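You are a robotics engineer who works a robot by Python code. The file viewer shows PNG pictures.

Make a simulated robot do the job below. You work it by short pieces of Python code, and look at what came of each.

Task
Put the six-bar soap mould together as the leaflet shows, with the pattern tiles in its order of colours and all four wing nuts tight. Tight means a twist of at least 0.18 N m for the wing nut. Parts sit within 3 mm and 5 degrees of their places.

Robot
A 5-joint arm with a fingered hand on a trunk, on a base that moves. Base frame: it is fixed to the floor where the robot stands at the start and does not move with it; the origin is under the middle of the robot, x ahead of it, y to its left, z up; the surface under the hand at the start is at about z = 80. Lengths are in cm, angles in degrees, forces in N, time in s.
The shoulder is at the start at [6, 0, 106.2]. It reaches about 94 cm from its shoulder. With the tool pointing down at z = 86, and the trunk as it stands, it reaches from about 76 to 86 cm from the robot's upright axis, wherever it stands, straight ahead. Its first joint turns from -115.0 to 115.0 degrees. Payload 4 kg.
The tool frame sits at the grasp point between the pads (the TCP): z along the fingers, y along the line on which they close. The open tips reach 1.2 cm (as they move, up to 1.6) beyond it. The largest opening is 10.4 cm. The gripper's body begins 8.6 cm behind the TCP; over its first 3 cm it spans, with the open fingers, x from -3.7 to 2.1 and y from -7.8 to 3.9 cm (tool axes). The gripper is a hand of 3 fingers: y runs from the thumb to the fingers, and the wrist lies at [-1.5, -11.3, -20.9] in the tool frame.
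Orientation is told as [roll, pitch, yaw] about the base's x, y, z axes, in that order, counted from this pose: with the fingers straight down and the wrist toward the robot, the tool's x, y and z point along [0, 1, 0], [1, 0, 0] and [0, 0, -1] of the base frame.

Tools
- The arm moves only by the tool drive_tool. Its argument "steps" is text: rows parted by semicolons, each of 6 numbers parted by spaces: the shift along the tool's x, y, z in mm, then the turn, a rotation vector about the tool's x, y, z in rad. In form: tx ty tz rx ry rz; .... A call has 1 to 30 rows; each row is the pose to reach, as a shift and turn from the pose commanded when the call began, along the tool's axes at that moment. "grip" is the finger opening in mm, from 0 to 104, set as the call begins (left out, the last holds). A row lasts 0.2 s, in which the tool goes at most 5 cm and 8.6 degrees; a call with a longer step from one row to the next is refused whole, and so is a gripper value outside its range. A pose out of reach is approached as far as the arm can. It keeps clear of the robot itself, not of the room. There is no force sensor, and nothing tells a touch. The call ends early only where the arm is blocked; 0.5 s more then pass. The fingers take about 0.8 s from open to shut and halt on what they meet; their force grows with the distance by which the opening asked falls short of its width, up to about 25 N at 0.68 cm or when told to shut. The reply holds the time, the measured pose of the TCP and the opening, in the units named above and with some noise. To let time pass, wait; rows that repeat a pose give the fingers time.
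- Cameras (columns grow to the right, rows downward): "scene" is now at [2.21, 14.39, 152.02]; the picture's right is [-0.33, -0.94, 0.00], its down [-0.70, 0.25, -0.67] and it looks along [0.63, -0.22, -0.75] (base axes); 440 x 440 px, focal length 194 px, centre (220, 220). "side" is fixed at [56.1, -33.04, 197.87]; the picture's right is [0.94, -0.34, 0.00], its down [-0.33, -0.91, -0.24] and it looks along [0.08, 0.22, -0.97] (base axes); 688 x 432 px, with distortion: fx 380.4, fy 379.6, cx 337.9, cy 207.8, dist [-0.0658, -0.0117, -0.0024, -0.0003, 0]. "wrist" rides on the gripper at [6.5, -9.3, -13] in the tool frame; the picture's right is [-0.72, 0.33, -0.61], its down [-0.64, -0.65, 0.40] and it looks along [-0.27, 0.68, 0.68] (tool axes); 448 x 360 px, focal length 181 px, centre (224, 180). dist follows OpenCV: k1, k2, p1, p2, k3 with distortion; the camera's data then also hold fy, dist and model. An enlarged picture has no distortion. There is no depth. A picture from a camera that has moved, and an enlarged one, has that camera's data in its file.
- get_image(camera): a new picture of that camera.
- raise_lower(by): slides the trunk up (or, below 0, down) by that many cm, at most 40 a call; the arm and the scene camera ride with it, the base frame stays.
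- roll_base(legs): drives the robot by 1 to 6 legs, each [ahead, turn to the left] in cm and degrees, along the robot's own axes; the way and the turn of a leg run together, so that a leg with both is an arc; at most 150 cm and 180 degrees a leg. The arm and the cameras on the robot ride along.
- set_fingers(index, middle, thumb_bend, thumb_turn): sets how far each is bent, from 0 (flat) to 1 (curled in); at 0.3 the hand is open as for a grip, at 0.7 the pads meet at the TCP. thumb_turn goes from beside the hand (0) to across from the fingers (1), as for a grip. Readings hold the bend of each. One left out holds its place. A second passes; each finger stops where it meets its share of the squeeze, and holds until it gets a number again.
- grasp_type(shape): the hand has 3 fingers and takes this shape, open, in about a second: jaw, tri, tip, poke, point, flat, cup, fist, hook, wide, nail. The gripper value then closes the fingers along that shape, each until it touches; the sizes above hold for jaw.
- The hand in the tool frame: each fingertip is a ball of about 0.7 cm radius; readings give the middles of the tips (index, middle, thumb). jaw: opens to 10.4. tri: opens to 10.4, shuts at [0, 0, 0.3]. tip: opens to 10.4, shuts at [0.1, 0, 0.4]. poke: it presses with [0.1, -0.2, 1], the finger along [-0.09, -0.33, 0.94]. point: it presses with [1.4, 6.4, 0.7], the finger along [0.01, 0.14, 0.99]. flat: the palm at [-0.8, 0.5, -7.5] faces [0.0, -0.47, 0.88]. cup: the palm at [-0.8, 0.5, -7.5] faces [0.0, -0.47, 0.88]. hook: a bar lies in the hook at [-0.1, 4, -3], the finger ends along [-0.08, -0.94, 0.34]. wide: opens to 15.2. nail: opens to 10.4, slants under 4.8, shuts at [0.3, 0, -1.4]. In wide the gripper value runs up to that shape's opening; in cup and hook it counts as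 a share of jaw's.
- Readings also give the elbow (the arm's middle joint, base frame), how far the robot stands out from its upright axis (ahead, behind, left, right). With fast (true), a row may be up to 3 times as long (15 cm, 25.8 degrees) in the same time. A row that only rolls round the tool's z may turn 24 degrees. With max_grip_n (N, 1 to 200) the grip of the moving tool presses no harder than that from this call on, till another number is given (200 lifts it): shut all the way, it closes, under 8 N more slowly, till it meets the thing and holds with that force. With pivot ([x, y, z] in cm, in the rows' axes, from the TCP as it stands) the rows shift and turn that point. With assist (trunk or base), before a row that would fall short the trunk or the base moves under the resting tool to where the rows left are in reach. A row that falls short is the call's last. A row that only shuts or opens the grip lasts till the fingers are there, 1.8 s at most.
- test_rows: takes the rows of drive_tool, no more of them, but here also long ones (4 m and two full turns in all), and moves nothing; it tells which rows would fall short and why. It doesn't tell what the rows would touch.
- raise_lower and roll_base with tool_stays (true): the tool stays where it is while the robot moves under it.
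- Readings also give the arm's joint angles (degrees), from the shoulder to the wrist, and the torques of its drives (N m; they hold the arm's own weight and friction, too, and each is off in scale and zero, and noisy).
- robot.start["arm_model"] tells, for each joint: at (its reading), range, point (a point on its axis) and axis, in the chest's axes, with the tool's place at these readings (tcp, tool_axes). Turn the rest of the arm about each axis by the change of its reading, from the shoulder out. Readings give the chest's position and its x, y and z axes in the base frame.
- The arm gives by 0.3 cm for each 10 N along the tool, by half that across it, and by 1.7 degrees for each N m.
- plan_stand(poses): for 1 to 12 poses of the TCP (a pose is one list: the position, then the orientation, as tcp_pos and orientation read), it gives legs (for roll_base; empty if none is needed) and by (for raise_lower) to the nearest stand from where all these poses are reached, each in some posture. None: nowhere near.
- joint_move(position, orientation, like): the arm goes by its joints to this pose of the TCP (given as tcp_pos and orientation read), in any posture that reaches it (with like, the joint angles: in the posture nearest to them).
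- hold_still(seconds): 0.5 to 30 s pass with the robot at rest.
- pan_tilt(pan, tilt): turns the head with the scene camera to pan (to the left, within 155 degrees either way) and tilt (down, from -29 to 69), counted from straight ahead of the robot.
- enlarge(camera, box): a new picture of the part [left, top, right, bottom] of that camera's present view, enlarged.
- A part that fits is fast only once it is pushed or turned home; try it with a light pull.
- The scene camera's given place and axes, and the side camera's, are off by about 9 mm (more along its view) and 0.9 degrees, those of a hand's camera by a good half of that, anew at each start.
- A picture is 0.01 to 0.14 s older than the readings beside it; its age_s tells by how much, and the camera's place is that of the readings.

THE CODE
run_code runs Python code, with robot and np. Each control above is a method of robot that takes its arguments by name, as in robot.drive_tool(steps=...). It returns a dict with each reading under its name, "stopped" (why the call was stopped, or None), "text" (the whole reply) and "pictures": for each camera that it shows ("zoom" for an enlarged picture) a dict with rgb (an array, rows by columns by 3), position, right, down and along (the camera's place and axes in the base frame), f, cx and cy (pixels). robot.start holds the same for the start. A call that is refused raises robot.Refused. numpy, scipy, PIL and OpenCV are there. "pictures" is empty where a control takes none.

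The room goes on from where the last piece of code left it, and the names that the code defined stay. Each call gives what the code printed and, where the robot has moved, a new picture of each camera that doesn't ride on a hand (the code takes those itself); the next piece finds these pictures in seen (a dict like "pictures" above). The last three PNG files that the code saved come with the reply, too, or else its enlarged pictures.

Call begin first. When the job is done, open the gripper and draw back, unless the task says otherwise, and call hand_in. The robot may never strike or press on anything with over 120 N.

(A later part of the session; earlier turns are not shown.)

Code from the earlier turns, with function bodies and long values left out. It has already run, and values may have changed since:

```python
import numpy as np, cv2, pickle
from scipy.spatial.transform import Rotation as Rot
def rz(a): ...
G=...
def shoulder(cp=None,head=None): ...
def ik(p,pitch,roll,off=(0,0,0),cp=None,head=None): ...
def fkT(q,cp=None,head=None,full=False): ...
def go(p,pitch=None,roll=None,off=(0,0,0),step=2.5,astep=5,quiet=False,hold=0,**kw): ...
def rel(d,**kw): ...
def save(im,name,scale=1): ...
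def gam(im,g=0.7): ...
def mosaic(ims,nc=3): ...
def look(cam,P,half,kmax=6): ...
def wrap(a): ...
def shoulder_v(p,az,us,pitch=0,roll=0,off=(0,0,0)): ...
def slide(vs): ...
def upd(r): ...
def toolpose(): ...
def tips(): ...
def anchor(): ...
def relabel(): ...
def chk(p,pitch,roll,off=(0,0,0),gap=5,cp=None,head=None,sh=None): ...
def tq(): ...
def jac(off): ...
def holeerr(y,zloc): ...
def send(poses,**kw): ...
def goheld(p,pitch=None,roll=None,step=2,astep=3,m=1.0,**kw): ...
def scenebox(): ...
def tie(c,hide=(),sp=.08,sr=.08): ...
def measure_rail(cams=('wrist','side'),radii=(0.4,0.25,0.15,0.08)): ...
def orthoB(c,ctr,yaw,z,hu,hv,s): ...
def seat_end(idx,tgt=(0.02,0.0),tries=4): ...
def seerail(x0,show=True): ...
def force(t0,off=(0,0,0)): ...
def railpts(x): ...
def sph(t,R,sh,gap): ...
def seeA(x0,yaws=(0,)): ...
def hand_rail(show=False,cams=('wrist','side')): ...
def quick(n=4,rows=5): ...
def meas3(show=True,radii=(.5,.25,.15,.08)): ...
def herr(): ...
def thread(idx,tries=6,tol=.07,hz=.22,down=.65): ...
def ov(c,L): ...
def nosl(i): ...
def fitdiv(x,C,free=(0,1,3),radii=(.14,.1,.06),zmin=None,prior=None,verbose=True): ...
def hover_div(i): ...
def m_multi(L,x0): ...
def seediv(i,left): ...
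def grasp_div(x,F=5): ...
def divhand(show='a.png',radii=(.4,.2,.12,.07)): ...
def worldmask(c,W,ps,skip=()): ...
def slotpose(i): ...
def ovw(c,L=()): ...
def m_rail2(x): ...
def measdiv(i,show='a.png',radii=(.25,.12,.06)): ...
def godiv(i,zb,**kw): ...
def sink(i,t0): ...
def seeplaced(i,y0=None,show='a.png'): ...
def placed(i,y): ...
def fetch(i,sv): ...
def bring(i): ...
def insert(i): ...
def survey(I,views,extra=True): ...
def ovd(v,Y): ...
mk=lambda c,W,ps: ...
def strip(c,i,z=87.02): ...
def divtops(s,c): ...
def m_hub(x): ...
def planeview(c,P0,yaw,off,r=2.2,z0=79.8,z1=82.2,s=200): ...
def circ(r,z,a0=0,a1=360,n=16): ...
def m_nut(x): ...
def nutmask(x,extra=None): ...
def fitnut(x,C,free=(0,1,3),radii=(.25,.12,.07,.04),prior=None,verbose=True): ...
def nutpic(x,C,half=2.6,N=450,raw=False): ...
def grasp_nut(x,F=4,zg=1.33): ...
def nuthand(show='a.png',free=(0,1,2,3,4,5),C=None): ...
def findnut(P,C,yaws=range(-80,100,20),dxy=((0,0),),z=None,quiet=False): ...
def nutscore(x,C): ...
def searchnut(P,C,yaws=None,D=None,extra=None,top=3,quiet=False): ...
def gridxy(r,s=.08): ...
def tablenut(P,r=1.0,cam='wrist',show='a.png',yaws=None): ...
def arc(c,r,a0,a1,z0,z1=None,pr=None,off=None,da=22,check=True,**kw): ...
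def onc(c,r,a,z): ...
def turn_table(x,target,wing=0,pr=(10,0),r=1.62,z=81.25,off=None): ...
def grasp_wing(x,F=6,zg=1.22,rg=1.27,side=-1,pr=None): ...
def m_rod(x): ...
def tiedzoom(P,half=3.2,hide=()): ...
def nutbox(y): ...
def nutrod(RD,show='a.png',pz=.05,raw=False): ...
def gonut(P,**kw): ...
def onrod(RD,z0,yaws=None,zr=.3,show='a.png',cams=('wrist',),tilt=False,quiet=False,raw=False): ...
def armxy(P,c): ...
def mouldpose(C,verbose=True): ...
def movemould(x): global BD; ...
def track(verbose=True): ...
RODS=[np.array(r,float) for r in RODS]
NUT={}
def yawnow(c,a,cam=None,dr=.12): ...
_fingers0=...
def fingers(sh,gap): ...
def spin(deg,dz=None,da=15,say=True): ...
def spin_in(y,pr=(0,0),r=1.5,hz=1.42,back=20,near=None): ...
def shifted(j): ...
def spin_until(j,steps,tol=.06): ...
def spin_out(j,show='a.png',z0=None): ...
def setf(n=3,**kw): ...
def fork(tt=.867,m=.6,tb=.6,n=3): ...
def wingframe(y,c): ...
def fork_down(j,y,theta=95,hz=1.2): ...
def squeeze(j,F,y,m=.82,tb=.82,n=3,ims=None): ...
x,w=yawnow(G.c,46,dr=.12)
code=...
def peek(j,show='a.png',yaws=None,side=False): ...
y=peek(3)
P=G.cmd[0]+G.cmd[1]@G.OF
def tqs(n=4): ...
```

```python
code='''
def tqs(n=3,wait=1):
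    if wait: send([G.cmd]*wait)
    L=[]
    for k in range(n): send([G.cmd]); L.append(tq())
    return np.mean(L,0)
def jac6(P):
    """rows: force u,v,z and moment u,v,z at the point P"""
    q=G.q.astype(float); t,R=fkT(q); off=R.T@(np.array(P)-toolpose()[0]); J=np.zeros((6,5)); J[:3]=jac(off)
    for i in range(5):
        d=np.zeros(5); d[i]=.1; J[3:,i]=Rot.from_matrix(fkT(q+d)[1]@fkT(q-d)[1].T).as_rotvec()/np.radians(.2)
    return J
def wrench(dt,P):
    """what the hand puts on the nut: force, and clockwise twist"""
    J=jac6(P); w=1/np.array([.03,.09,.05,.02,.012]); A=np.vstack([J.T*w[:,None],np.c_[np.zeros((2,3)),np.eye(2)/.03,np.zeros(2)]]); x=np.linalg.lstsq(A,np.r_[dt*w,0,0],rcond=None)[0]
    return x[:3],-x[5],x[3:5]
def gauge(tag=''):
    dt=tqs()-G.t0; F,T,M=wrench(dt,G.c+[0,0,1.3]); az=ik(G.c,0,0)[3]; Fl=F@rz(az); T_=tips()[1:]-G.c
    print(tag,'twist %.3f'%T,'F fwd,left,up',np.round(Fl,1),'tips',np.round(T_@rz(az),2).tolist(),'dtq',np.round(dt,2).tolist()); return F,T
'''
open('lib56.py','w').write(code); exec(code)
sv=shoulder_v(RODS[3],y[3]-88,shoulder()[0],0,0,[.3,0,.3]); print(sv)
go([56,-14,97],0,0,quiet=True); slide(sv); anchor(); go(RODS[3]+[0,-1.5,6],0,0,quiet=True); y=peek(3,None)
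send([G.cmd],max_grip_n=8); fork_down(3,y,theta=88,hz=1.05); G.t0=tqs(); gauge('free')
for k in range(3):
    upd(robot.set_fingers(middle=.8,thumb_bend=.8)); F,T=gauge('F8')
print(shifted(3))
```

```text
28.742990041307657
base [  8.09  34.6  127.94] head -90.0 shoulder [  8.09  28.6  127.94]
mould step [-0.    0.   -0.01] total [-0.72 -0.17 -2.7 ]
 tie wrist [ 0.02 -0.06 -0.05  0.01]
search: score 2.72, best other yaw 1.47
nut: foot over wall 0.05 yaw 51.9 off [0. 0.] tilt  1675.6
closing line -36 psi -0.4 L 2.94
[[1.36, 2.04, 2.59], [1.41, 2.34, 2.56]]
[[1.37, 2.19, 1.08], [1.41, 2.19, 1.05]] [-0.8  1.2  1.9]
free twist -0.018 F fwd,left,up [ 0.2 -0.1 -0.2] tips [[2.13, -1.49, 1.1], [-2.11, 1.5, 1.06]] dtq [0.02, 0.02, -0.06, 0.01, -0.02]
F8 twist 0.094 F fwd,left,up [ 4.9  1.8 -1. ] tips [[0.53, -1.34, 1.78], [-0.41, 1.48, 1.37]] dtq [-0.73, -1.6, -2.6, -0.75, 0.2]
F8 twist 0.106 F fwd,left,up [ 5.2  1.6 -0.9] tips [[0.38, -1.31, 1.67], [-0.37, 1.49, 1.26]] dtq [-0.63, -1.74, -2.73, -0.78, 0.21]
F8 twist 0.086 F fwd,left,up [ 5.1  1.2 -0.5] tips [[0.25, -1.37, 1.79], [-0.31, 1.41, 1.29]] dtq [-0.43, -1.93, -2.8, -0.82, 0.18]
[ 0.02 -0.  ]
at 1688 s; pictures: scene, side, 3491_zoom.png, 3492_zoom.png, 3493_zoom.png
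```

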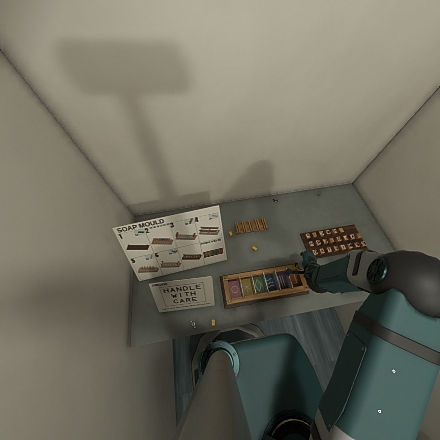

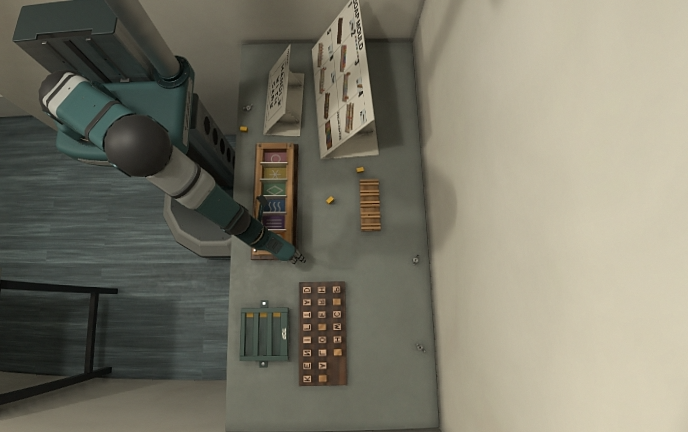

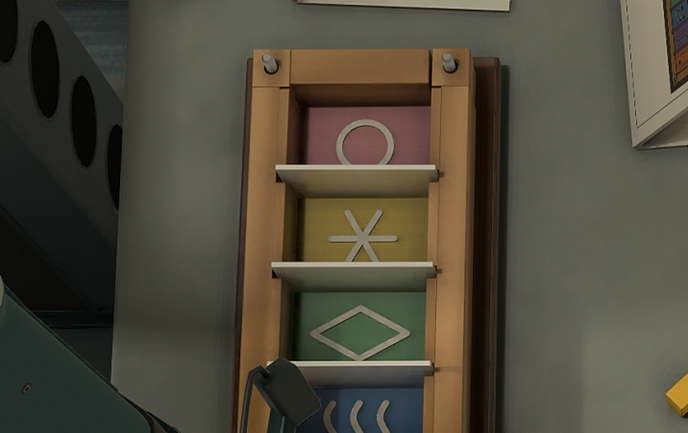

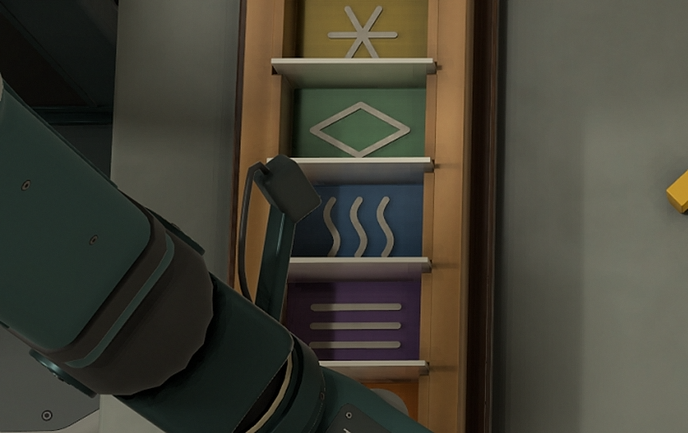

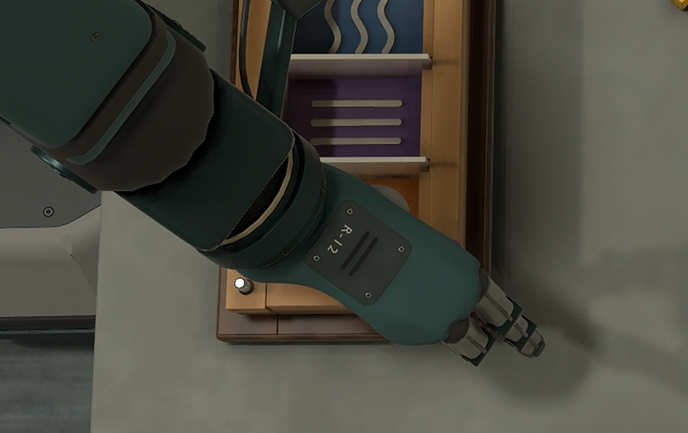

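```python
import re
ALL={}
for n in range(1,57):
    s=open(f'lib{n}.py').read()
    for m in re.finditer(r'^def (\w+)\(.*?(?=^\S|\Z)',s,flags=re.S|re.M):
        ALL[m.group(1)]=(n,m.group(0))
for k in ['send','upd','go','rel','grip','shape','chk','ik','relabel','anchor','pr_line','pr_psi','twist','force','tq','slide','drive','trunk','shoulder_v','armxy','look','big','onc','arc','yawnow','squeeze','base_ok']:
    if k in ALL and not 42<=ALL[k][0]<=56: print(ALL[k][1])
```

```text
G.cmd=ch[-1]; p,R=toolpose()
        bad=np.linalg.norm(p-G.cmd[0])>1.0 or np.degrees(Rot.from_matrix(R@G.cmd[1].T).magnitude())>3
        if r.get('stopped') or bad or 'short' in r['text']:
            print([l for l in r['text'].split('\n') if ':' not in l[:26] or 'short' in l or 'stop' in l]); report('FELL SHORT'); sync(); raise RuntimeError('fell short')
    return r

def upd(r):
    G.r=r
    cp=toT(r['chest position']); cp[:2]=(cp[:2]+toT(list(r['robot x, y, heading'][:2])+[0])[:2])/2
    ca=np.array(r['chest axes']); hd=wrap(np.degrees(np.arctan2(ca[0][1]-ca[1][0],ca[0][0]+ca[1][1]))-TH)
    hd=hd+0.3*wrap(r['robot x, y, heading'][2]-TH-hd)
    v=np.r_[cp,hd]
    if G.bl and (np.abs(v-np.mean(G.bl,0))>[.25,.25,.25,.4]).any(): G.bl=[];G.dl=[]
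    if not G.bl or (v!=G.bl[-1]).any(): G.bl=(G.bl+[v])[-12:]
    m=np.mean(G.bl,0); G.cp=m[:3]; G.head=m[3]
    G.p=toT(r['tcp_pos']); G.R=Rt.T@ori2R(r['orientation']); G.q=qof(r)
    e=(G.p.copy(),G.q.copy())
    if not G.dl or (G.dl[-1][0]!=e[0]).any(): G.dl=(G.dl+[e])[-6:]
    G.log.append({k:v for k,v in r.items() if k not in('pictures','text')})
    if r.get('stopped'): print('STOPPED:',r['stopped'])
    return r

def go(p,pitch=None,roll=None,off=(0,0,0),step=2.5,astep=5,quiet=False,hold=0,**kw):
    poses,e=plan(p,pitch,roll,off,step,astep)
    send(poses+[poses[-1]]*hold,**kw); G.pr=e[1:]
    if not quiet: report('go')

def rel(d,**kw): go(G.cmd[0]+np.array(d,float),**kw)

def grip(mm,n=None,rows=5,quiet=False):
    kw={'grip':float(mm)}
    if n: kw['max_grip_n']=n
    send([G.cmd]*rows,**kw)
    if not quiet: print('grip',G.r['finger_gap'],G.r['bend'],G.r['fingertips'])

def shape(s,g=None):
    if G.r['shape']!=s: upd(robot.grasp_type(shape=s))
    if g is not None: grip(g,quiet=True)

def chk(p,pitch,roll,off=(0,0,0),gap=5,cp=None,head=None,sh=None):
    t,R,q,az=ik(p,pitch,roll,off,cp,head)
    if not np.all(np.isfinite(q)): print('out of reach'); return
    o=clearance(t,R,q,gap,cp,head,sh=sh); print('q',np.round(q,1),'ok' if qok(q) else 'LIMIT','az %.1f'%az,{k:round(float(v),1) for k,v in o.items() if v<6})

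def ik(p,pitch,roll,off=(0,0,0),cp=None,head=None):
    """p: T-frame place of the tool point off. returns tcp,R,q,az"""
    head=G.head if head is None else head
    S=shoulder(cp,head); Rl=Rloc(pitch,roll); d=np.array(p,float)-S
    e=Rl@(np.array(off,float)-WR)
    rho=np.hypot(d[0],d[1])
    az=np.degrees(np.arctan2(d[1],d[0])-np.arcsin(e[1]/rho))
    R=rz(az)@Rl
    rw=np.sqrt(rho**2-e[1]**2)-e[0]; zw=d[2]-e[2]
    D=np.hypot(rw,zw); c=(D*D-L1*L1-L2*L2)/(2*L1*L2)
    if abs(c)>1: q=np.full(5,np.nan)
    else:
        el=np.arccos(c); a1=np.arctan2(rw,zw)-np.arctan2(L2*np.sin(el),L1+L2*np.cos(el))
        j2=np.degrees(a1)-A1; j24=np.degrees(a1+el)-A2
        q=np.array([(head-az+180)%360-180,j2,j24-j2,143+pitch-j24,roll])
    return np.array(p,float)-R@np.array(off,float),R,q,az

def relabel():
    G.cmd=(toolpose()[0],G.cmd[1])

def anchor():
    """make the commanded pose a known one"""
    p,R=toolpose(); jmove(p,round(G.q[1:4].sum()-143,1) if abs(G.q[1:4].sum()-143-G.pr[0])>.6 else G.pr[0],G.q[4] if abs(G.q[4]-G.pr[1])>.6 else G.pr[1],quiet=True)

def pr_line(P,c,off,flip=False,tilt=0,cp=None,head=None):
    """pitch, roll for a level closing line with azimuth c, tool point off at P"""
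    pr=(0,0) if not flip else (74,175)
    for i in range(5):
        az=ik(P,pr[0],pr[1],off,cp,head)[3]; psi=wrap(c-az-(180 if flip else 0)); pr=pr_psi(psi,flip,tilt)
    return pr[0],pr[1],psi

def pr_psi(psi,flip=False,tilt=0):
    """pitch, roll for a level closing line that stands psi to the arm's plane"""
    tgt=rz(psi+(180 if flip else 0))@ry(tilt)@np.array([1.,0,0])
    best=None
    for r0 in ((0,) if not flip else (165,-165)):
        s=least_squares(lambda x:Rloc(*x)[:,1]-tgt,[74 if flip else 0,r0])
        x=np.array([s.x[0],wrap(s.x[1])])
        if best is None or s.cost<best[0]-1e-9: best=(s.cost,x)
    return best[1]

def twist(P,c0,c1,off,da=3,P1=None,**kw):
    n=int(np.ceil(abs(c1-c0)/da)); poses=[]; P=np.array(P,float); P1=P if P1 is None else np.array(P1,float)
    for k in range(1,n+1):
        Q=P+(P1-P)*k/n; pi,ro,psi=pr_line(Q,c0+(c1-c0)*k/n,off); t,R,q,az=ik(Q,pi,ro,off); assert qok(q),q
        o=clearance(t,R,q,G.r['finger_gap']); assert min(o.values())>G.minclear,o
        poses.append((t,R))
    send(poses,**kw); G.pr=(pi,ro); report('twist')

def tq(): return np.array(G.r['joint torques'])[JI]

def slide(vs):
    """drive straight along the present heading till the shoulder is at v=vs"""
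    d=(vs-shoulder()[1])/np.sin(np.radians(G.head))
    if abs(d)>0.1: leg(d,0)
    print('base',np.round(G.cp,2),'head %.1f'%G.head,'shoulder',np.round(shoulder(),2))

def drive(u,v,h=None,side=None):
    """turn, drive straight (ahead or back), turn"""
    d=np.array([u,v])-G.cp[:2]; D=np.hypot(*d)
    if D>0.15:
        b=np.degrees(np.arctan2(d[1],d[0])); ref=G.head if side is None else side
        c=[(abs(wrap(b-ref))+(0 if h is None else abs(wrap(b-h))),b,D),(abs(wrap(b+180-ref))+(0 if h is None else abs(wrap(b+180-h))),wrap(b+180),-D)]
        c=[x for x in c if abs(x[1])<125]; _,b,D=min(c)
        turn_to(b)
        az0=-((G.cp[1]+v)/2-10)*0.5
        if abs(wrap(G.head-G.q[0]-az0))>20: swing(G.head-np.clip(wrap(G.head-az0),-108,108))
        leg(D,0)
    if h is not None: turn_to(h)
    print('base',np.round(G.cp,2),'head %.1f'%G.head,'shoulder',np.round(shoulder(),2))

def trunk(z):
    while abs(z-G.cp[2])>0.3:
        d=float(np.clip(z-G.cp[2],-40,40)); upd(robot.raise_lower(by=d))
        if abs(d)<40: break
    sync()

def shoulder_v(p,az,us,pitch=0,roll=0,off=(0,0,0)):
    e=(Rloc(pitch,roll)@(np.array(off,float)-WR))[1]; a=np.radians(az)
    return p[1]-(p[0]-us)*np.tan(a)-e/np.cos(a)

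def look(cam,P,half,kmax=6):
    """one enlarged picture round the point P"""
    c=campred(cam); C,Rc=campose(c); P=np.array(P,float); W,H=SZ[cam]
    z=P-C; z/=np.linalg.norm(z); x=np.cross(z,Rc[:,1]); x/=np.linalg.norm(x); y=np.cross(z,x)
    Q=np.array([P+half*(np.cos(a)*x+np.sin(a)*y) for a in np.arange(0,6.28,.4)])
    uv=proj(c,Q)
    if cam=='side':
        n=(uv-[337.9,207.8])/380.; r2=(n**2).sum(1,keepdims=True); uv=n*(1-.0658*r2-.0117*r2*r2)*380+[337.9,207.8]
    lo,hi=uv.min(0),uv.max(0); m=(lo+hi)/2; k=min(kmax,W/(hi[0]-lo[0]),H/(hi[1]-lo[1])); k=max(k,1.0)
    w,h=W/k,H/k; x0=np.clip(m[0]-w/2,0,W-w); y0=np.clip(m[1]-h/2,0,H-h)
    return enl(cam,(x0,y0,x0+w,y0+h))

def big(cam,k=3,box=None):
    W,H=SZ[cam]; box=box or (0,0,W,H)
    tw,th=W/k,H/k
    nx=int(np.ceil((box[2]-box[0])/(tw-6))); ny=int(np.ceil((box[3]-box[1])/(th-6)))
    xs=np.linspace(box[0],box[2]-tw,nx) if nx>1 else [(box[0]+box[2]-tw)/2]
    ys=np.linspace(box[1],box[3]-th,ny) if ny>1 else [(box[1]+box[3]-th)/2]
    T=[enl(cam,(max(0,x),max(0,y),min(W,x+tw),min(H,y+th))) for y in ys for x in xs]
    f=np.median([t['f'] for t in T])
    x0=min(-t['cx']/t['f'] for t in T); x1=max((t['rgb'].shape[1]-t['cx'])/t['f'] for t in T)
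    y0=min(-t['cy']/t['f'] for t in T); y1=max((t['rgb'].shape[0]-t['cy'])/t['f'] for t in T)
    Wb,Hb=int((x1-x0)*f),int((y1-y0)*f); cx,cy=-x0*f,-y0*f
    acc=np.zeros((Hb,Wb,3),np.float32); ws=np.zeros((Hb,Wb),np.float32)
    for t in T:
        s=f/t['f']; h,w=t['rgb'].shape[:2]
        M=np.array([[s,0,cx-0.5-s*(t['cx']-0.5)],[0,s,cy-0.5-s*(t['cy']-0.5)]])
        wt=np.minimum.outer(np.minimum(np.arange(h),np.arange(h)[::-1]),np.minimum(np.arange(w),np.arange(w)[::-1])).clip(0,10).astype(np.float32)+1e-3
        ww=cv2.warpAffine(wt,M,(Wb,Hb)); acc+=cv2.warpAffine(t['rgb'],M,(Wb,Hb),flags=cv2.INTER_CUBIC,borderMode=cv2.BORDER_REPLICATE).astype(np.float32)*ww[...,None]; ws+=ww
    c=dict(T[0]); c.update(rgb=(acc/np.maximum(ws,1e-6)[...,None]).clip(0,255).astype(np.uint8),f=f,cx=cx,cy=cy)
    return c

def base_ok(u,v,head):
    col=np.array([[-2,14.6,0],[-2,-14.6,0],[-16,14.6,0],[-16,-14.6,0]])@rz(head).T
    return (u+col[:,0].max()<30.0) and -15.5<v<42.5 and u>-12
at 1688 s; pictures: none, as the robot has not moved
```

```python
gauge('now')
c=look('wrist',G.c+[0,0,1.2],4); save(gam(c['rgb'],.6) if 'gam' in globals() else c['rgb'],'b.png')
fork(tt=.867,m=.6,tb=.6); gauge('open')
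y=peek(3)
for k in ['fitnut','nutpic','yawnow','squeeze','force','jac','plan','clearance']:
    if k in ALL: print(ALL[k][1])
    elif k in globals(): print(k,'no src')
```

```text
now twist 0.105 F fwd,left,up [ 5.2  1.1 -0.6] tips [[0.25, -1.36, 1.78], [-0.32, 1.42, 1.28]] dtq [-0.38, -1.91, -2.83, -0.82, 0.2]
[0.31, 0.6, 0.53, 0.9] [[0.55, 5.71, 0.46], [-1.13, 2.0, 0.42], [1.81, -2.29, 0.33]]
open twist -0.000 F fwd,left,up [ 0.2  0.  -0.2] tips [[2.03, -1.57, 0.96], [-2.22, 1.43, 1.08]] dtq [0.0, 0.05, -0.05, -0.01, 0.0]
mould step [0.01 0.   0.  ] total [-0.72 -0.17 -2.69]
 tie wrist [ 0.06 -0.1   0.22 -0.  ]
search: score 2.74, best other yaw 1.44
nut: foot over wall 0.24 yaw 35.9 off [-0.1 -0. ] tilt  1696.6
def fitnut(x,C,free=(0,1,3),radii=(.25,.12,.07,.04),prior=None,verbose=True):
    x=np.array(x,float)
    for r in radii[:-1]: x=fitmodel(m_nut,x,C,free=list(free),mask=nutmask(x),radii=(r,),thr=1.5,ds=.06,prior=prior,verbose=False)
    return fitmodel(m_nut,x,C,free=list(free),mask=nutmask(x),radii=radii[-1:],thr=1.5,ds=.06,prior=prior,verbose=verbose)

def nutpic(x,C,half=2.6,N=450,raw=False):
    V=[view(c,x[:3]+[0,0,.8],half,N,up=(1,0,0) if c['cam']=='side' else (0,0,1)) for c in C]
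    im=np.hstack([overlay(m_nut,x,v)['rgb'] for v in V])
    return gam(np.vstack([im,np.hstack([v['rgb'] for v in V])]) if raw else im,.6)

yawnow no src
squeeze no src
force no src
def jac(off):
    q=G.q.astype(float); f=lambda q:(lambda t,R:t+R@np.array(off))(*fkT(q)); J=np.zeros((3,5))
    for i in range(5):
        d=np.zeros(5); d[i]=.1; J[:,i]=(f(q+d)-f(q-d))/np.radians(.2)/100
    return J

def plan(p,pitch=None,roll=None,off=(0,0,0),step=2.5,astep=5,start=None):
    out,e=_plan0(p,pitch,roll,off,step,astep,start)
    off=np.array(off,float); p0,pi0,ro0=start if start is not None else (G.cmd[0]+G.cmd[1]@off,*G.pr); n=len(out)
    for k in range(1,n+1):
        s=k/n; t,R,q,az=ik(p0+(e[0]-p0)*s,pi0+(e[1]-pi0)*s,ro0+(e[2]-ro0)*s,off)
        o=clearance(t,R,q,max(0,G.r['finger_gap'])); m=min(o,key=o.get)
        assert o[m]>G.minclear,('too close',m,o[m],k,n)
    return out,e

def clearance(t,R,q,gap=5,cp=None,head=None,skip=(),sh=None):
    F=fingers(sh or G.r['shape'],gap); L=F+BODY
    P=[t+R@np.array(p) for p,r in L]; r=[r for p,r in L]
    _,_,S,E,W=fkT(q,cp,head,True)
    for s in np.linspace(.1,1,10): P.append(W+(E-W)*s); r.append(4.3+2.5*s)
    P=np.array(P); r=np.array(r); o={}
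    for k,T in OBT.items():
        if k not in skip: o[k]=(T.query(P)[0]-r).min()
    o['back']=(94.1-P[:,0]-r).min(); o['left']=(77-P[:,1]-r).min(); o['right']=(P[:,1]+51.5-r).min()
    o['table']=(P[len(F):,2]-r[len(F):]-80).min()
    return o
at 1697 s; pictures: scene, side, b.png, a.png
```

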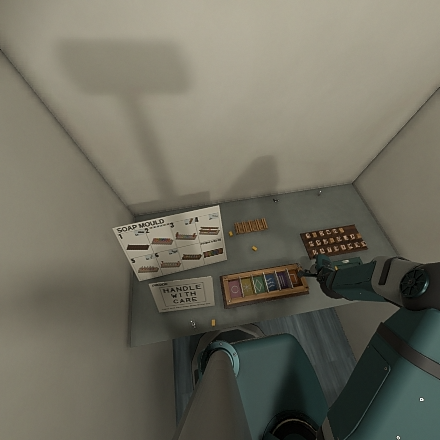

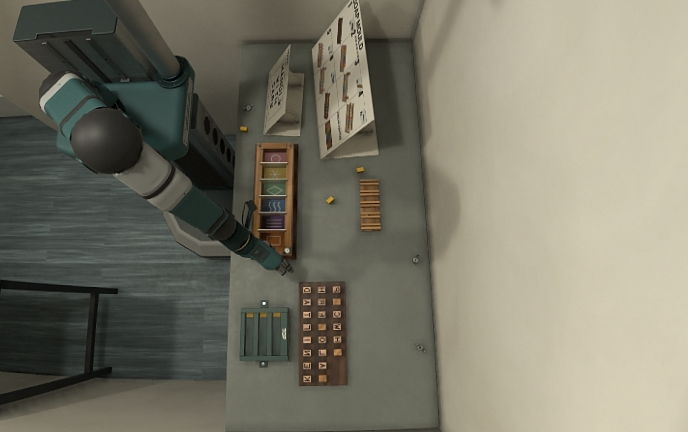

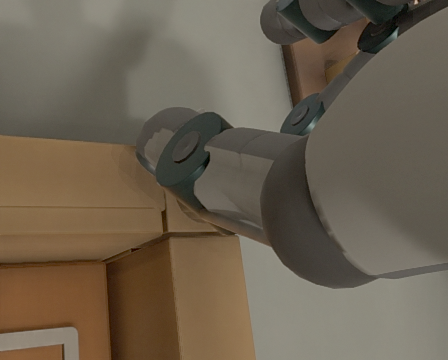

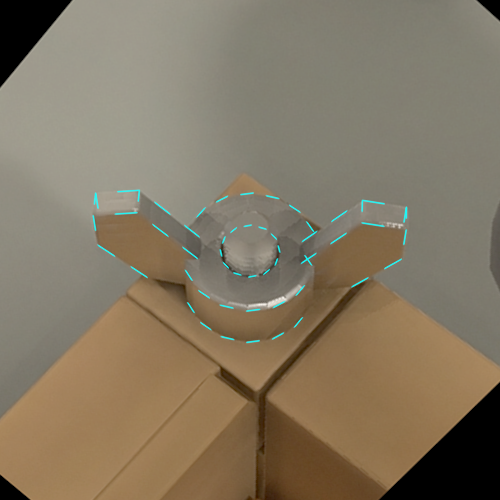

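```python
G.minclear=.3
rel([0,0,5],quiet=True)
send([G.cmd],max_grip_n=200)
def setf(i=None,m=None,tb=None,tt=None,n=1,say=True):
    kw={k:float(v) for k,v in dict(index=i,middle=m,thumb_bend=tb,thumb_turn=tt).items() if v is not None}
    for k in range(n): upd(robot.set_fingers(**kw))
    for k in range(4):
        a=np.array(G.r['fingertips']); send([G.cmd]*2)
        if abs(np.array(G.r['fingertips'])-a).max()<.05: break
    if say: print(kw,G.r['bend'],G.r['fingertips'])
setf(1.0,.6,.6,.867)
for m,tb in((.66,.66),(.70,.70),(.72,.73),(.74,.76),(.77,.8),(.8,.85)): setf(m=m,tb=tb)
c=robot.get_image(camera='wrist')['pictures']['wrist']; save(gam(c['rgb'],.6),'a.png')
print(G.r['time_s'])
```

```text
{'index': 1.0, 'middle': 0.6, 'thumb_bend': 0.6, 'thumb_turn': 0.867} [0.96, 0.6, 0.6, 0.92] [[0.46, -1.21, -5.16], [-1.13, 2.0, 0.42], [1.81, -2.29, 0.33]]
{'middle': 0.66, 'thumb_bend': 0.66} [1.0, 0.66, 0.66, 0.92] [[0.62, -0.5, -5.77], [-1.14, 1.21, 0.4], [1.83, -1.51, 0.38]]
{'middle': 0.7, 'thumb_bend': 0.7} [1.0, 0.7, 0.69, 0.93] [[0.62, -0.5, -5.77], [-1.13, 0.67, 0.39], [1.69, -0.99, 0.29]]
{'middle': 0.72, 'thumb_bend': 0.73} [1.0, 0.72, 0.72, 0.93] [[0.62, -0.5, -5.77], [-1.07, 0.26, 0.12], [1.75, -0.39, 0.23]]
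{'middle': 0.74, 'thumb_bend': 0.76} [1.0, 0.74, 0.82, 0.88] [[0.62, -0.5, -5.77], [-1.14, 0.06, -0.33], [1.73, 0.55, -0.43]]
{'middle': 0.77, 'thumb_bend': 0.8} [1.0, 0.77, 0.85, 0.88] [[0.62, -0.5, -5.77], [-1.0, -0.66, -1.04], [1.75, 1.05, -0.82]]
{'middle': 0.8, 'thumb_bend': 0.85} [1.0, 0.8, 0.86, 0.87] [[0.59, -0.45, -5.77], [-0.89, -1.01, -1.64], [1.66, 1.58, -1.28]]
1712.5
at 1713 s; pictures: scene, side, a.png
```

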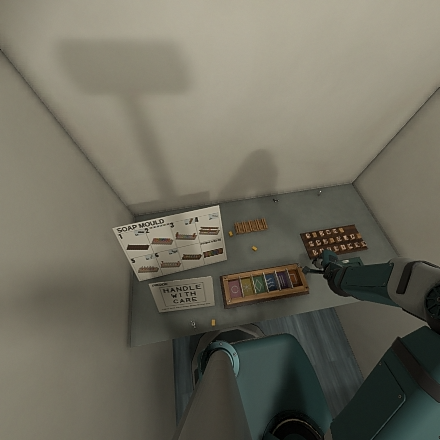

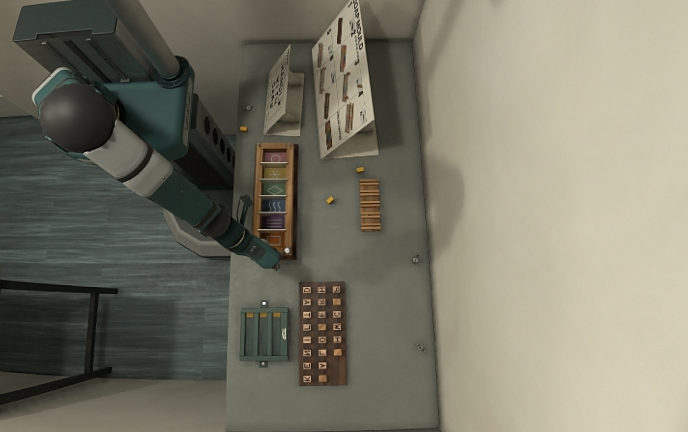

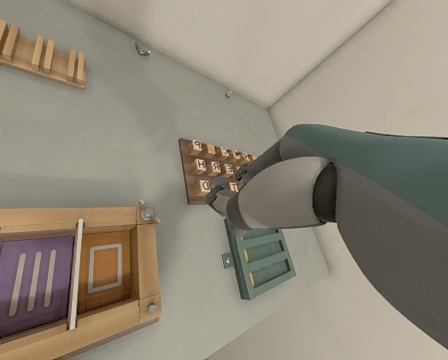

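```python
src='''
def fingers(sh,gap):
    if sh!='fingers': return _fingers0(sh,gap)
    a,b,c=[np.array(p) for p in G.r['fingertips']]
    L=[(tuple(c),.75),((c[0],c[1]*.85-1.0,c[2]-2.3),.9),((c[0]*.5,c[1]*.5-2.3,-5.8),1.2)]
    for t in(a,b):
        if t[2]<-3: L+=[((t[0],3.2,-3.4),.95),((t[0],.4,-3.4),.9),(tuple(t),.8)]
        else: L+=[(tuple(t),.72),((t[0],t[1]*.85+1.45,-1.45),.9),((t[0],t[1]*.45+3.5,-3.6),.95)]
    return L+[((0,3.2,-6),1.2)]
def forkdef():
    F=np.array(G.r['fingertips']); G.OF=(F[1]+F[2])/2; G.d=F[2]-F[1]
def fork_roll(c,beta,pitch=37,r0=0):
    ro=r0
    for k in range(8):
        t,R,q,az=ik(c,pitch,ro,G.OF); d=R@G.d; ro+=wrap(np.degrees(np.arctan2(d[1],d[0]))-beta)
    return ro
'''
open('lib57.py','w').write(src); exec(src)
setf(1.0,.66,.66,.845); setf(1.0,.72,.73,.845); forkdef(); print(G.OF,G.d,np.linalg.norm(G.d))
y=NUT[3]; c=armxy(np.r_[RODS[3][:2],85.62],G.C[0]); G.c=c; print(c,RODS[3])
print([j['range'] for j in robot.start['arm_model']['joints']] if 'joints' in robot.start['arm_model'] else robot.start['arm_model'])
for beta in (85,70,40,10,-20,-50):
    ro=fork_roll(c+[0,0,1.25],beta); t,R,q,az=ik(c+[0,0,1.25],37,ro,G.OF); print(beta,round(ro,1),np.round(R@G.d,2),end=' '); chk(c+[0,0,1.25],37,ro,G.OF)
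```

```text
{'index': 1.0, 'middle': 0.66, 'thumb_bend': 0.66, 'thumb_turn': 0.845} [1.0, 0.66, 0.66, 0.9] [[0.57, -0.44, -5.79], [-1.12, 1.18, 0.39], [2.05, -1.51, 0.33]]
{'index': 1.0, 'middle': 0.72, 'thumb_bend': 0.73, 'thumb_turn': 0.845} [1.0, 0.72, 0.8, 0.86] [[0.57, -0.44, -5.79], [-1.06, 0.34, 0.0], [2.04, 0.19, -0.3]]
[ 0.49  0.27 -0.15] [ 3.1  -0.15 -0.3 ] 3.1180923655337733
[50.16  0.71 85.4 ] [50.22  0.61 86.94]
{'at': [-0.57, 1.02, 0.0, 115.95, 0.0, 26.03, 0.47], 'range': [[-112.0, 112.0], [-18.0, 155.0], [0.0, 0.0], [2.0, 147.0], [0.0, 0.0], [-115.0, 115.0], [-172.0, 172.0]], 'point': [[6.0, -0.01, -9.99], [6.0, -0.01, 0.01], [6.18, -0.01, 10.19], [10.34, 0.03, 33.87], [22.15, 0.15, 32.06], [43.64, 0.36, 21.12], [47.85, 0.41, 15.53]], 'axis': [[0.0, 0.0001, -1.0], [-0.01, 1.0, 0.0001], [0.0, 0.0, 0.0], [-0.01, 1.0, 0.0001], [0.0, 0.0, 0.0], [-0.01, 1.0, 0.0001], [0.6018, 0.0061, -0.7986]], 'slides': [False, False, False, False, False, False, False], 'tcp': [54.98, 2.02, 0.21], 'tool_axes': [[-0.0035, 1.0, 0.005], [1.0, 0.0035, 0.0], [0.0, 0.005, -1.0]]}
85 -29.8 [0.27 3.09 0.33] q [-56.3  65.8  82.6  31.6 -29.8] ok az -33.7 {'mould': 0.2, 'divs': 3.6}
70 -15.8 [1.06 2.91 0.33] q [-55.3  65.6  83.   31.4 -15.8] ok az -34.7 {'mould': 0.2, 'divs': 3.7}
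40 12.4 [2.38 1.99 0.33] q [-53.5  64.5  85.7  29.8  12.4] ok az -36.5 {'type': 5.5, 'mould': 0.2, 'divs': 4.3}
10 41.3 [3.05 0.54 0.33] q [-52.3  62.9  89.9  27.2  41.3] ok az -37.6 {'mould': 0.3, 'divs': 5.1}
-20 71.2 [ 2.91 -1.06  0.33] q [-52.3  61.1  94.7  24.2  71.2] ok az -37.7 {'mould': 0.3, 'divs': 4.6}
-50 102.3 [ 1.99 -2.38  0.33] q [-53.4  59.7  98.7  21.6 102.3] ok az -36.6 {'mould': 0.1, 'divs': 4.0}
at 1719 s; pictures: scene, side
```

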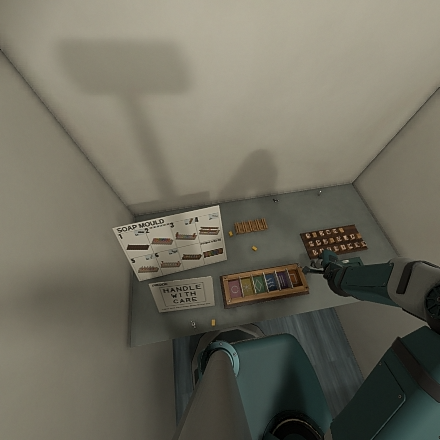

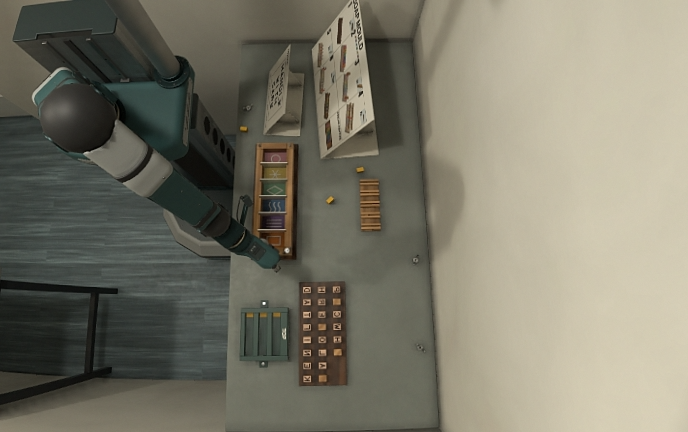

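```python
setf(1.0,.66,.64,.86); setf(1.0,.725,.70,.86); setf(1.0,.725,.70,.86); forkdef(); print(G.OF,G.d,np.linalg.norm(G.d))
beta=y[3]+33+14; ro=fork_roll(c+[0,0,1.25],beta)
rel([0,0,2],quiet=True); go(c+[0,0,8],37,ro,G.OF,quiet=True); go(c+[0,0,3.5],37,ro,G.OF,quiet=True); relabel(); go(c+[0,0,3.0],37,ro,G.OF,quiet=True)
print(wingframe(y,c),np.round(tips()[1:]-c,2))
w=look('wrist',c+[0,0,1.5],5); s=look('side',c+[0,0,1.5],6); sc=look('scene',c+[0,0,1.5],7)
save(mosaic([gam(w['rgb'],.6),gam(s['rgb'],.6),gam(sc['rgb'],.6)]),'a.png')
```

```text
{'index': 1.0, 'middle': 0.66, 'thumb_bend': 0.64, 'thumb_turn': 0.86} [1.0, 0.66, 0.65, 0.91] [[0.57, -0.44, -5.79], [-1.1, 1.15, 0.45], [1.8, -1.7, 0.31]]
{'index': 1.0, 'middle': 0.725, 'thumb_bend': 0.7, 'thumb_turn': 0.86} [1.0, 0.72, 0.7, 0.92] [[0.57, -0.44, -5.79], [-1.09, 0.3, 0.07], [1.6, -1.03, 0.24]]
{'index': 1.0, 'middle': 0.725, 'thumb_bend': 0.7, 'thumb_turn': 0.86} [1.0, 0.72, 0.7, 0.92] [[0.57, -0.44, -5.79], [-1.09, 0.3, 0.07], [1.6, -1.03, 0.24]]
[ 0.26 -0.36  0.15] [ 2.69 -1.33  0.17] 3.005644689579925
[[1.06, 1.16, 2.76], [0.95, 0.97, 3.42]] [[-0.17 -1.56  2.76]
 [ 0.2   1.34  3.42]]
Traceback (most recent call last):
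  File "code222", line 6, in <module>
    save(mosaic([gam(w['rgb'],.6),gam(s['rgb'],.6),gam(sc['rgb'],.6)]),'a.png')
         ~~~~~~^^^^^^^^^^^^^^^^^^^^^^^^^^^^^^^^^^^^^^^^^^^^^^^^^^^^^^^
ValueError: all the input array dimensions except for the concatenation axis must match exactly, but along dimension 0, the array at index 0 has size 360 and the array at index 1 has size 433
at 1728 s; pictures: scene, side, 3562_zoom.png, 3563_zoom.png, 3565_zoom.png
```

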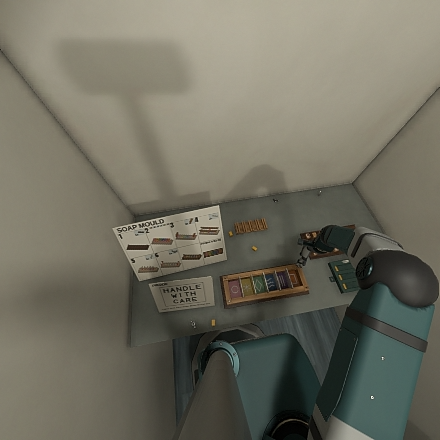

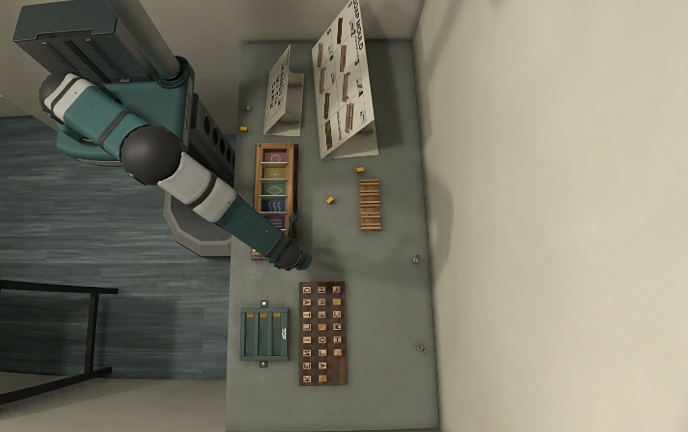

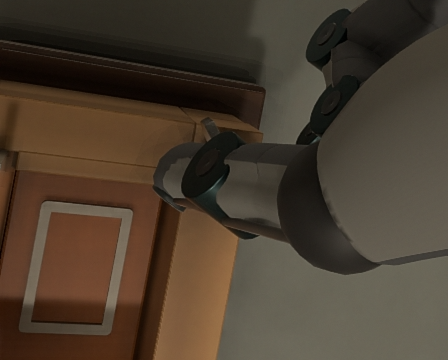

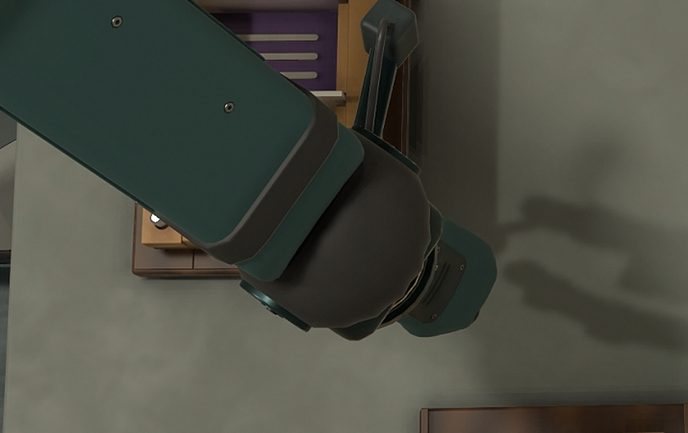

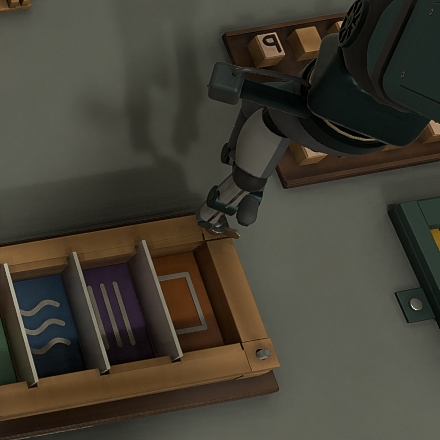

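```python
setf(m=.74,tt=.84); forkdef(); print(G.OF,G.d,np.linalg.norm(G.d))
ro=fork_roll(c+[0,0,1.25],beta); go(c+[0,0,2.8],37,ro,G.OF,quiet=True,step=.5); relabel(); go(c+[0,0,2.6],37,ro,G.OF,quiet=True,step=.5)
print(wingframe(y,c),np.round(tips()[1:]-c,2)); G.t0=tqs()
```

```text
{'middle': 0.74, 'thumb_turn': 0.84} [1.0, 0.74, 0.76, 0.86] [[0.57, -0.44, -5.79], [-1.09, 0.06, -0.3], [1.94, -1.0, 0.27]]
[ 0.42 -0.47 -0.01] [ 3.03 -1.06  0.57] 3.2602760619309525
[[1.09, 1.09, 2.52], [1.44, 0.78, 2.71]] [[-0.25 -1.52  2.52]
 [ 0.71  1.48  2.71]]
at 1732 s; pictures: scene, side
```

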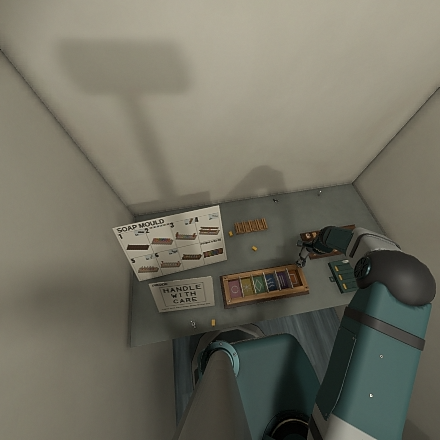

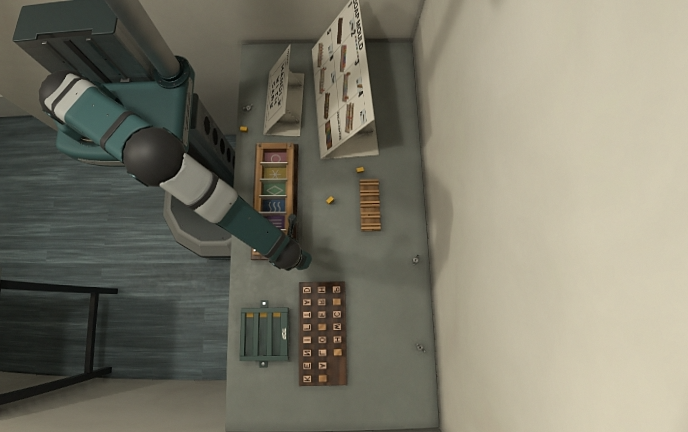

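```python
for k in range(4):
    print(G.r['bend'],G.r['fingertips'],np.round(G.q,1),ro); send([G.cmd]*2)
for l in G.log[-16:-4]: print(l['time_s'],l['bend'],l['fingertips'][1:])
```

```text
[1.0, 0.74, 0.77, 0.86] [[0.57, -0.44, -5.79], [-1.09, 0.06, -0.3], [1.95, -0.29, -0.26]] [-54.8  64.5  83.1  32.4  -6.5] -6.659055432487236
[1.0, 0.74, 0.77, 0.86] [[0.57, -0.44, -5.79], [-1.09, 0.06, -0.3], [1.95, -0.29, -0.26]] [-54.8  64.5  83.1  32.4  -6.5] -6.659055432487236
[1.0, 0.74, 0.77, 0.86] [[0.57, -0.44, -5.79], [-1.09, 0.06, -0.3], [1.95, -0.29, -0.26]] [-54.8  64.5  83.1  32.4  -6.5] -6.659055432487236
[1.0, 0.74, 0.77, 0.86] [[0.57, -0.44, -5.79], [-1.09, 0.06, -0.3], [1.95, -0.29, -0.26]] [-54.8  64.5  83.1  32.4  -6.5] -6.659055432487236
1724.3 [1.0, 0.72, 0.7, 0.92] [[-1.09, 0.3, 0.07], [1.6, -1.03, 0.24]]
1726.7 [1.0, 0.72, 0.7, 0.92] [[-1.09, 0.3, 0.07], [1.6, -1.03, 0.24]]
1727.6 [1.0, 0.72, 0.7, 0.92] [[-1.09, 0.3, 0.07], [1.6, -1.03, 0.24]]
1728.1 [1.0, 0.72, 0.7, 0.92] [[-1.09, 0.3, 0.07], [1.6, -1.03, 0.24]]
1728.9 [1.0, 0.74, 0.74, 0.86] [[-1.09, 0.06, -0.3], [1.94, -1.0, 0.27]]
1729.5 [1.0, 0.74, 0.76, 0.86] [[-1.09, 0.06, -0.3], [1.94, -1.0, 0.27]]
1730.2 [1.0, 0.74, 0.76, 0.86] [[-1.09, 0.06, -0.3], [2.03, -0.74, 0.1]]
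1730.9 [1.0, 0.74, 0.75, 0.86] [[-1.09, 0.06, -0.3], [2.0, -0.54, -0.09]]
1731.4 [1.0, 0.74, 0.76, 0.86] [[-1.09, 0.06, -0.3], [2.02, -0.43, -0.11]]
1731.7 [1.0, 0.74, 0.77, 0.86] [[-1.09, 0.06, -0.3], [2.01, -0.36, -0.17]]
1732.0 [1.0, 0.74, 0.77, 0.86] [[-1.09, 0.06, -0.3], [1.95, -0.29, -0.26]]
1732.3 [1.0, 0.74, 0.77, 0.86] [[-1.09, 0.06, -0.3], [1.95, -0.29, -0.26]]
at 1734 s; pictures: scene, side
```

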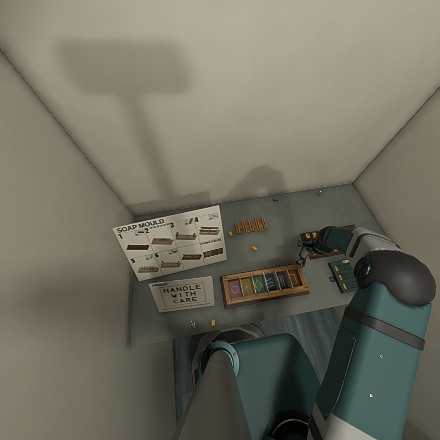

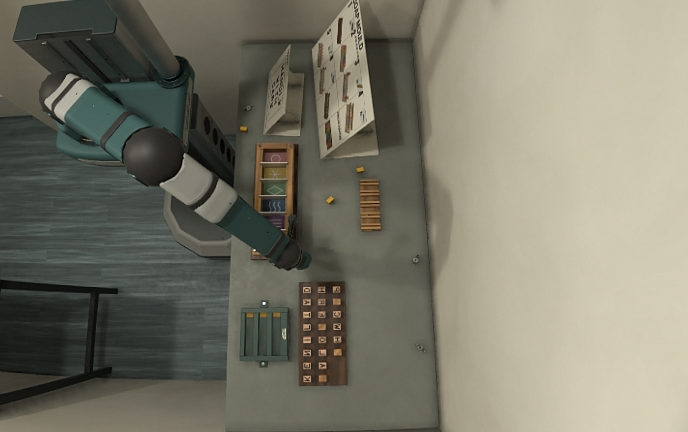

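```python
src='''
def fork_go(beta,hz=None,da=3,step=.3):
    G.hz=G.hz if hz is None else hz; P=G.c+[0,0,G.hz]+G.dc; ro=fork_roll(P,beta,r0=G.pr[1]); go(P,37,ro,G.OF,quiet=True,step=step,astep=da); G.beta=beta
def gauge(tag=''):
    dt=tqs()-G.t0; F,T,M=wrench(dt,G.c+[0,0,1.3]); T_=tips()[1:]-G.c; d=T_[1]-T_[0]; b=np.degrees(np.arctan2(d[1],d[0])); yw=b-np.degrees(np.arcsin(1.7/np.hypot(*d[:2])))
    print(tag,'twist %.3f'%T,'F',np.round(F,1),'line %.1f wings %.1f'%(b,yw),'mid',np.round(T_.mean(0),2),'L %.2f dz %.2f'%(np.hypot(*d[:2]),d[2]),G.r['fingertips'][1:]); return F,T
'''
open('lib58.py','w').write(src); exec(src)
forkdef(); G.dc=np.zeros(3); G.minclear=-.15
fork_go(y[3]+48,2.6); relabel(); fork_go(y[3]+48,2.5); print(wingframe(y,c)); G.t0=tqs()
fork_go(y[3]+48,1.25); gauge('down'); print(wingframe(y,c)); G.t0=tqs()
for db in (40,35,30,26):
    fork_go(y[3]+db); F,T=gauge('%.0f'%G.beta)
    if np.hypot(*F[:2])>3.5: break
```

```text
[[0.99, 1.22, 2.51], [1.06, 1.05, 2.69]]
down twist -0.001 F [-0.1  0.6 -0.2] line 82.9 wings 49.2 mid [0.06 0.03 1.22] L 3.07 dz 0.11 [[-1.11, -0.03, -0.32], [1.95, -0.29, -0.26]]
[[0.98, 1.13, 1.17], [1.11, 1.11, 1.28]]
76 twist 0.055 F [-3.5  3.   0.3] line 74.2 wings 37.3 mid [ 0.1  -0.09  1.29] L 2.84 dz -0.07 [[-0.9, -0.17, -0.32], [1.93, -0.28, -0.15]]
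at 1747 s; pictures: scene, side
```

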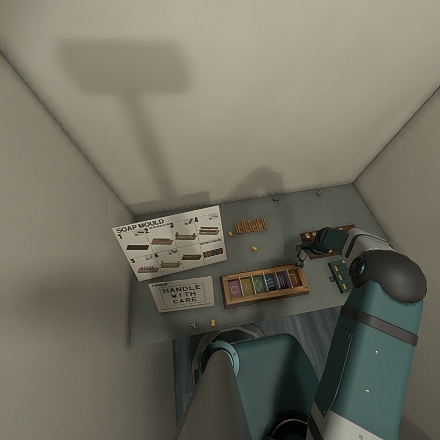

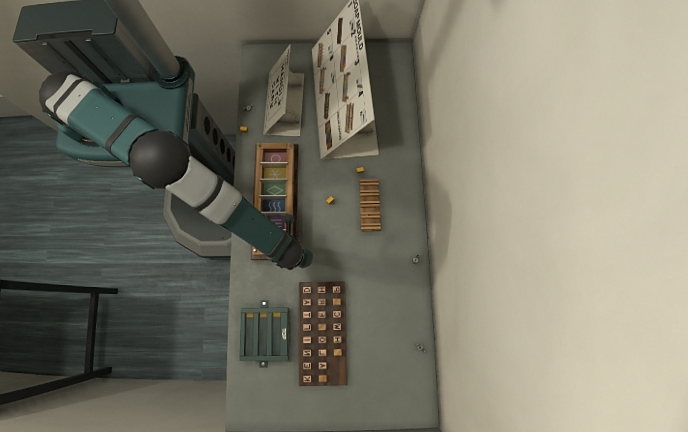

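```python
src='''
def fork_turn(goal=.27,nmax=20,db=3,gain=.018):
    F,T=gauge('start')
    for k in range(nmax):
        f=np.hypot(*F[:2])
        if T>=goal: print('reached'); return True
        G.dc[:2]-=F[:2]*gain; G.dc[2]-=np.clip(F[2]*.01,-.05,.05)
        fork_go(G.beta-(db if f<2.5 else db/2 if f<3.5 else 0)); F,T=gauge('%.1f'%G.beta)
        if np.abs(G.dc).max()>.7: print('dc large',G.dc); break
    return False
'''
open('lib59.py','w').write(src); exec(src)
fork_turn(.27,10); print(G.dc,shifted(3))
```

```text
start twist 0.024 F [-1.3  1.2 -0.3] line 82.1 wings 45.8 mid [0.01 0.02 1.29] L 2.87 dz 0.25 [[-0.9, 0.15, -0.35], [1.91, -0.47, -0.19]]
72.9 twist 0.050 F [-1.9  2.4 -0.3] line 77.8 wings 44.8 mid [-0.03 -0.02  1.35] L 3.12 dz 0.14 [[-1.08, -0.11, -0.36], [1.99, -0.64, -0.13]]
71.4 twist 0.092 F [-3.3  2.2 -0.6] line 69.1 wings 34.6 mid [0.18 0.02 1.47] L 2.99 dz 0.00 [[-0.98, -0.29, -0.37], [2.01, -0.42, -0.28]]
71.4 twist 0.081 F [-3.4  2.1 -0.5] line 69.1 wings 34.6 mid [0.18 0.02 1.47] L 2.99 dz 0.00 [[-0.98, -0.29, -0.37], [2.01, -0.42, -0.28]]
71.4 twist 0.069 F [-2.6  1.1 -1. ] line 67.9 wings 33.3 mid [0.21 0.01 1.47] L 2.99 dz -0.06 [[-0.98, -0.38, -0.38], [2.01, -0.42, -0.28]]
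69.9 twist 0.097 F [-2.1  1.9 -0.5] line 66.0 wings 31.4 mid [ 0.19 -0.05  1.54] L 2.99 dz -0.06 [[-0.98, -0.38, -0.38], [2.01, -0.42, -0.28]]
68.4 twist 0.087 F [ 1.4 -0.9  0.4] line 69.4 wings 34.9 mid [ 0.26 -0.08  1.22] L 3.00 dz 0.52 [[-0.97, 0.14, -0.08], [2.01, -0.45, -0.29]]
65.4 twist 0.085 F [-1.9  0.3  1.2] line 64.9 wings 30.0 mid [ 0.32 -0.19  1.54] L 2.97 dz -0.25 [[-1.0, -0.29, -0.67], [1.96, -0.35, -0.31]]
62.4 twist 0.106 F [-1.9  1.1  2. ] line 62.1 wings 27.2 mid [ 0.32 -0.19  1.48] L 2.97 dz -0.25 [[-1.0, -0.29, -0.67], [1.96, -0.35, -0.31]]
59.4 twist 0.117 F [0.5 0.3 1.9] line 59.9 wings 25.4 mid [ 0.33 -0.14  1.46] L 3.01 dz -0.28 [[-0.97, -0.34, -0.58], [2.02, -0.42, -0.17]]
56.4 twist 0.147 F [0.9 2.1 0.5] line 58.9 wings 25.0 mid [ 0.36 -0.19  1.45] L 3.05 dz -0.22 [[-1.0, -0.21, -0.6], [2.02, -0.42, -0.17]]
[ 0.3  -0.21 -0.02] [ 0.03 -0.07]
at 1771 s; pictures: scene, side, 3656_zoom.png, 3657_zoom.png, 3658_zoom.png
```

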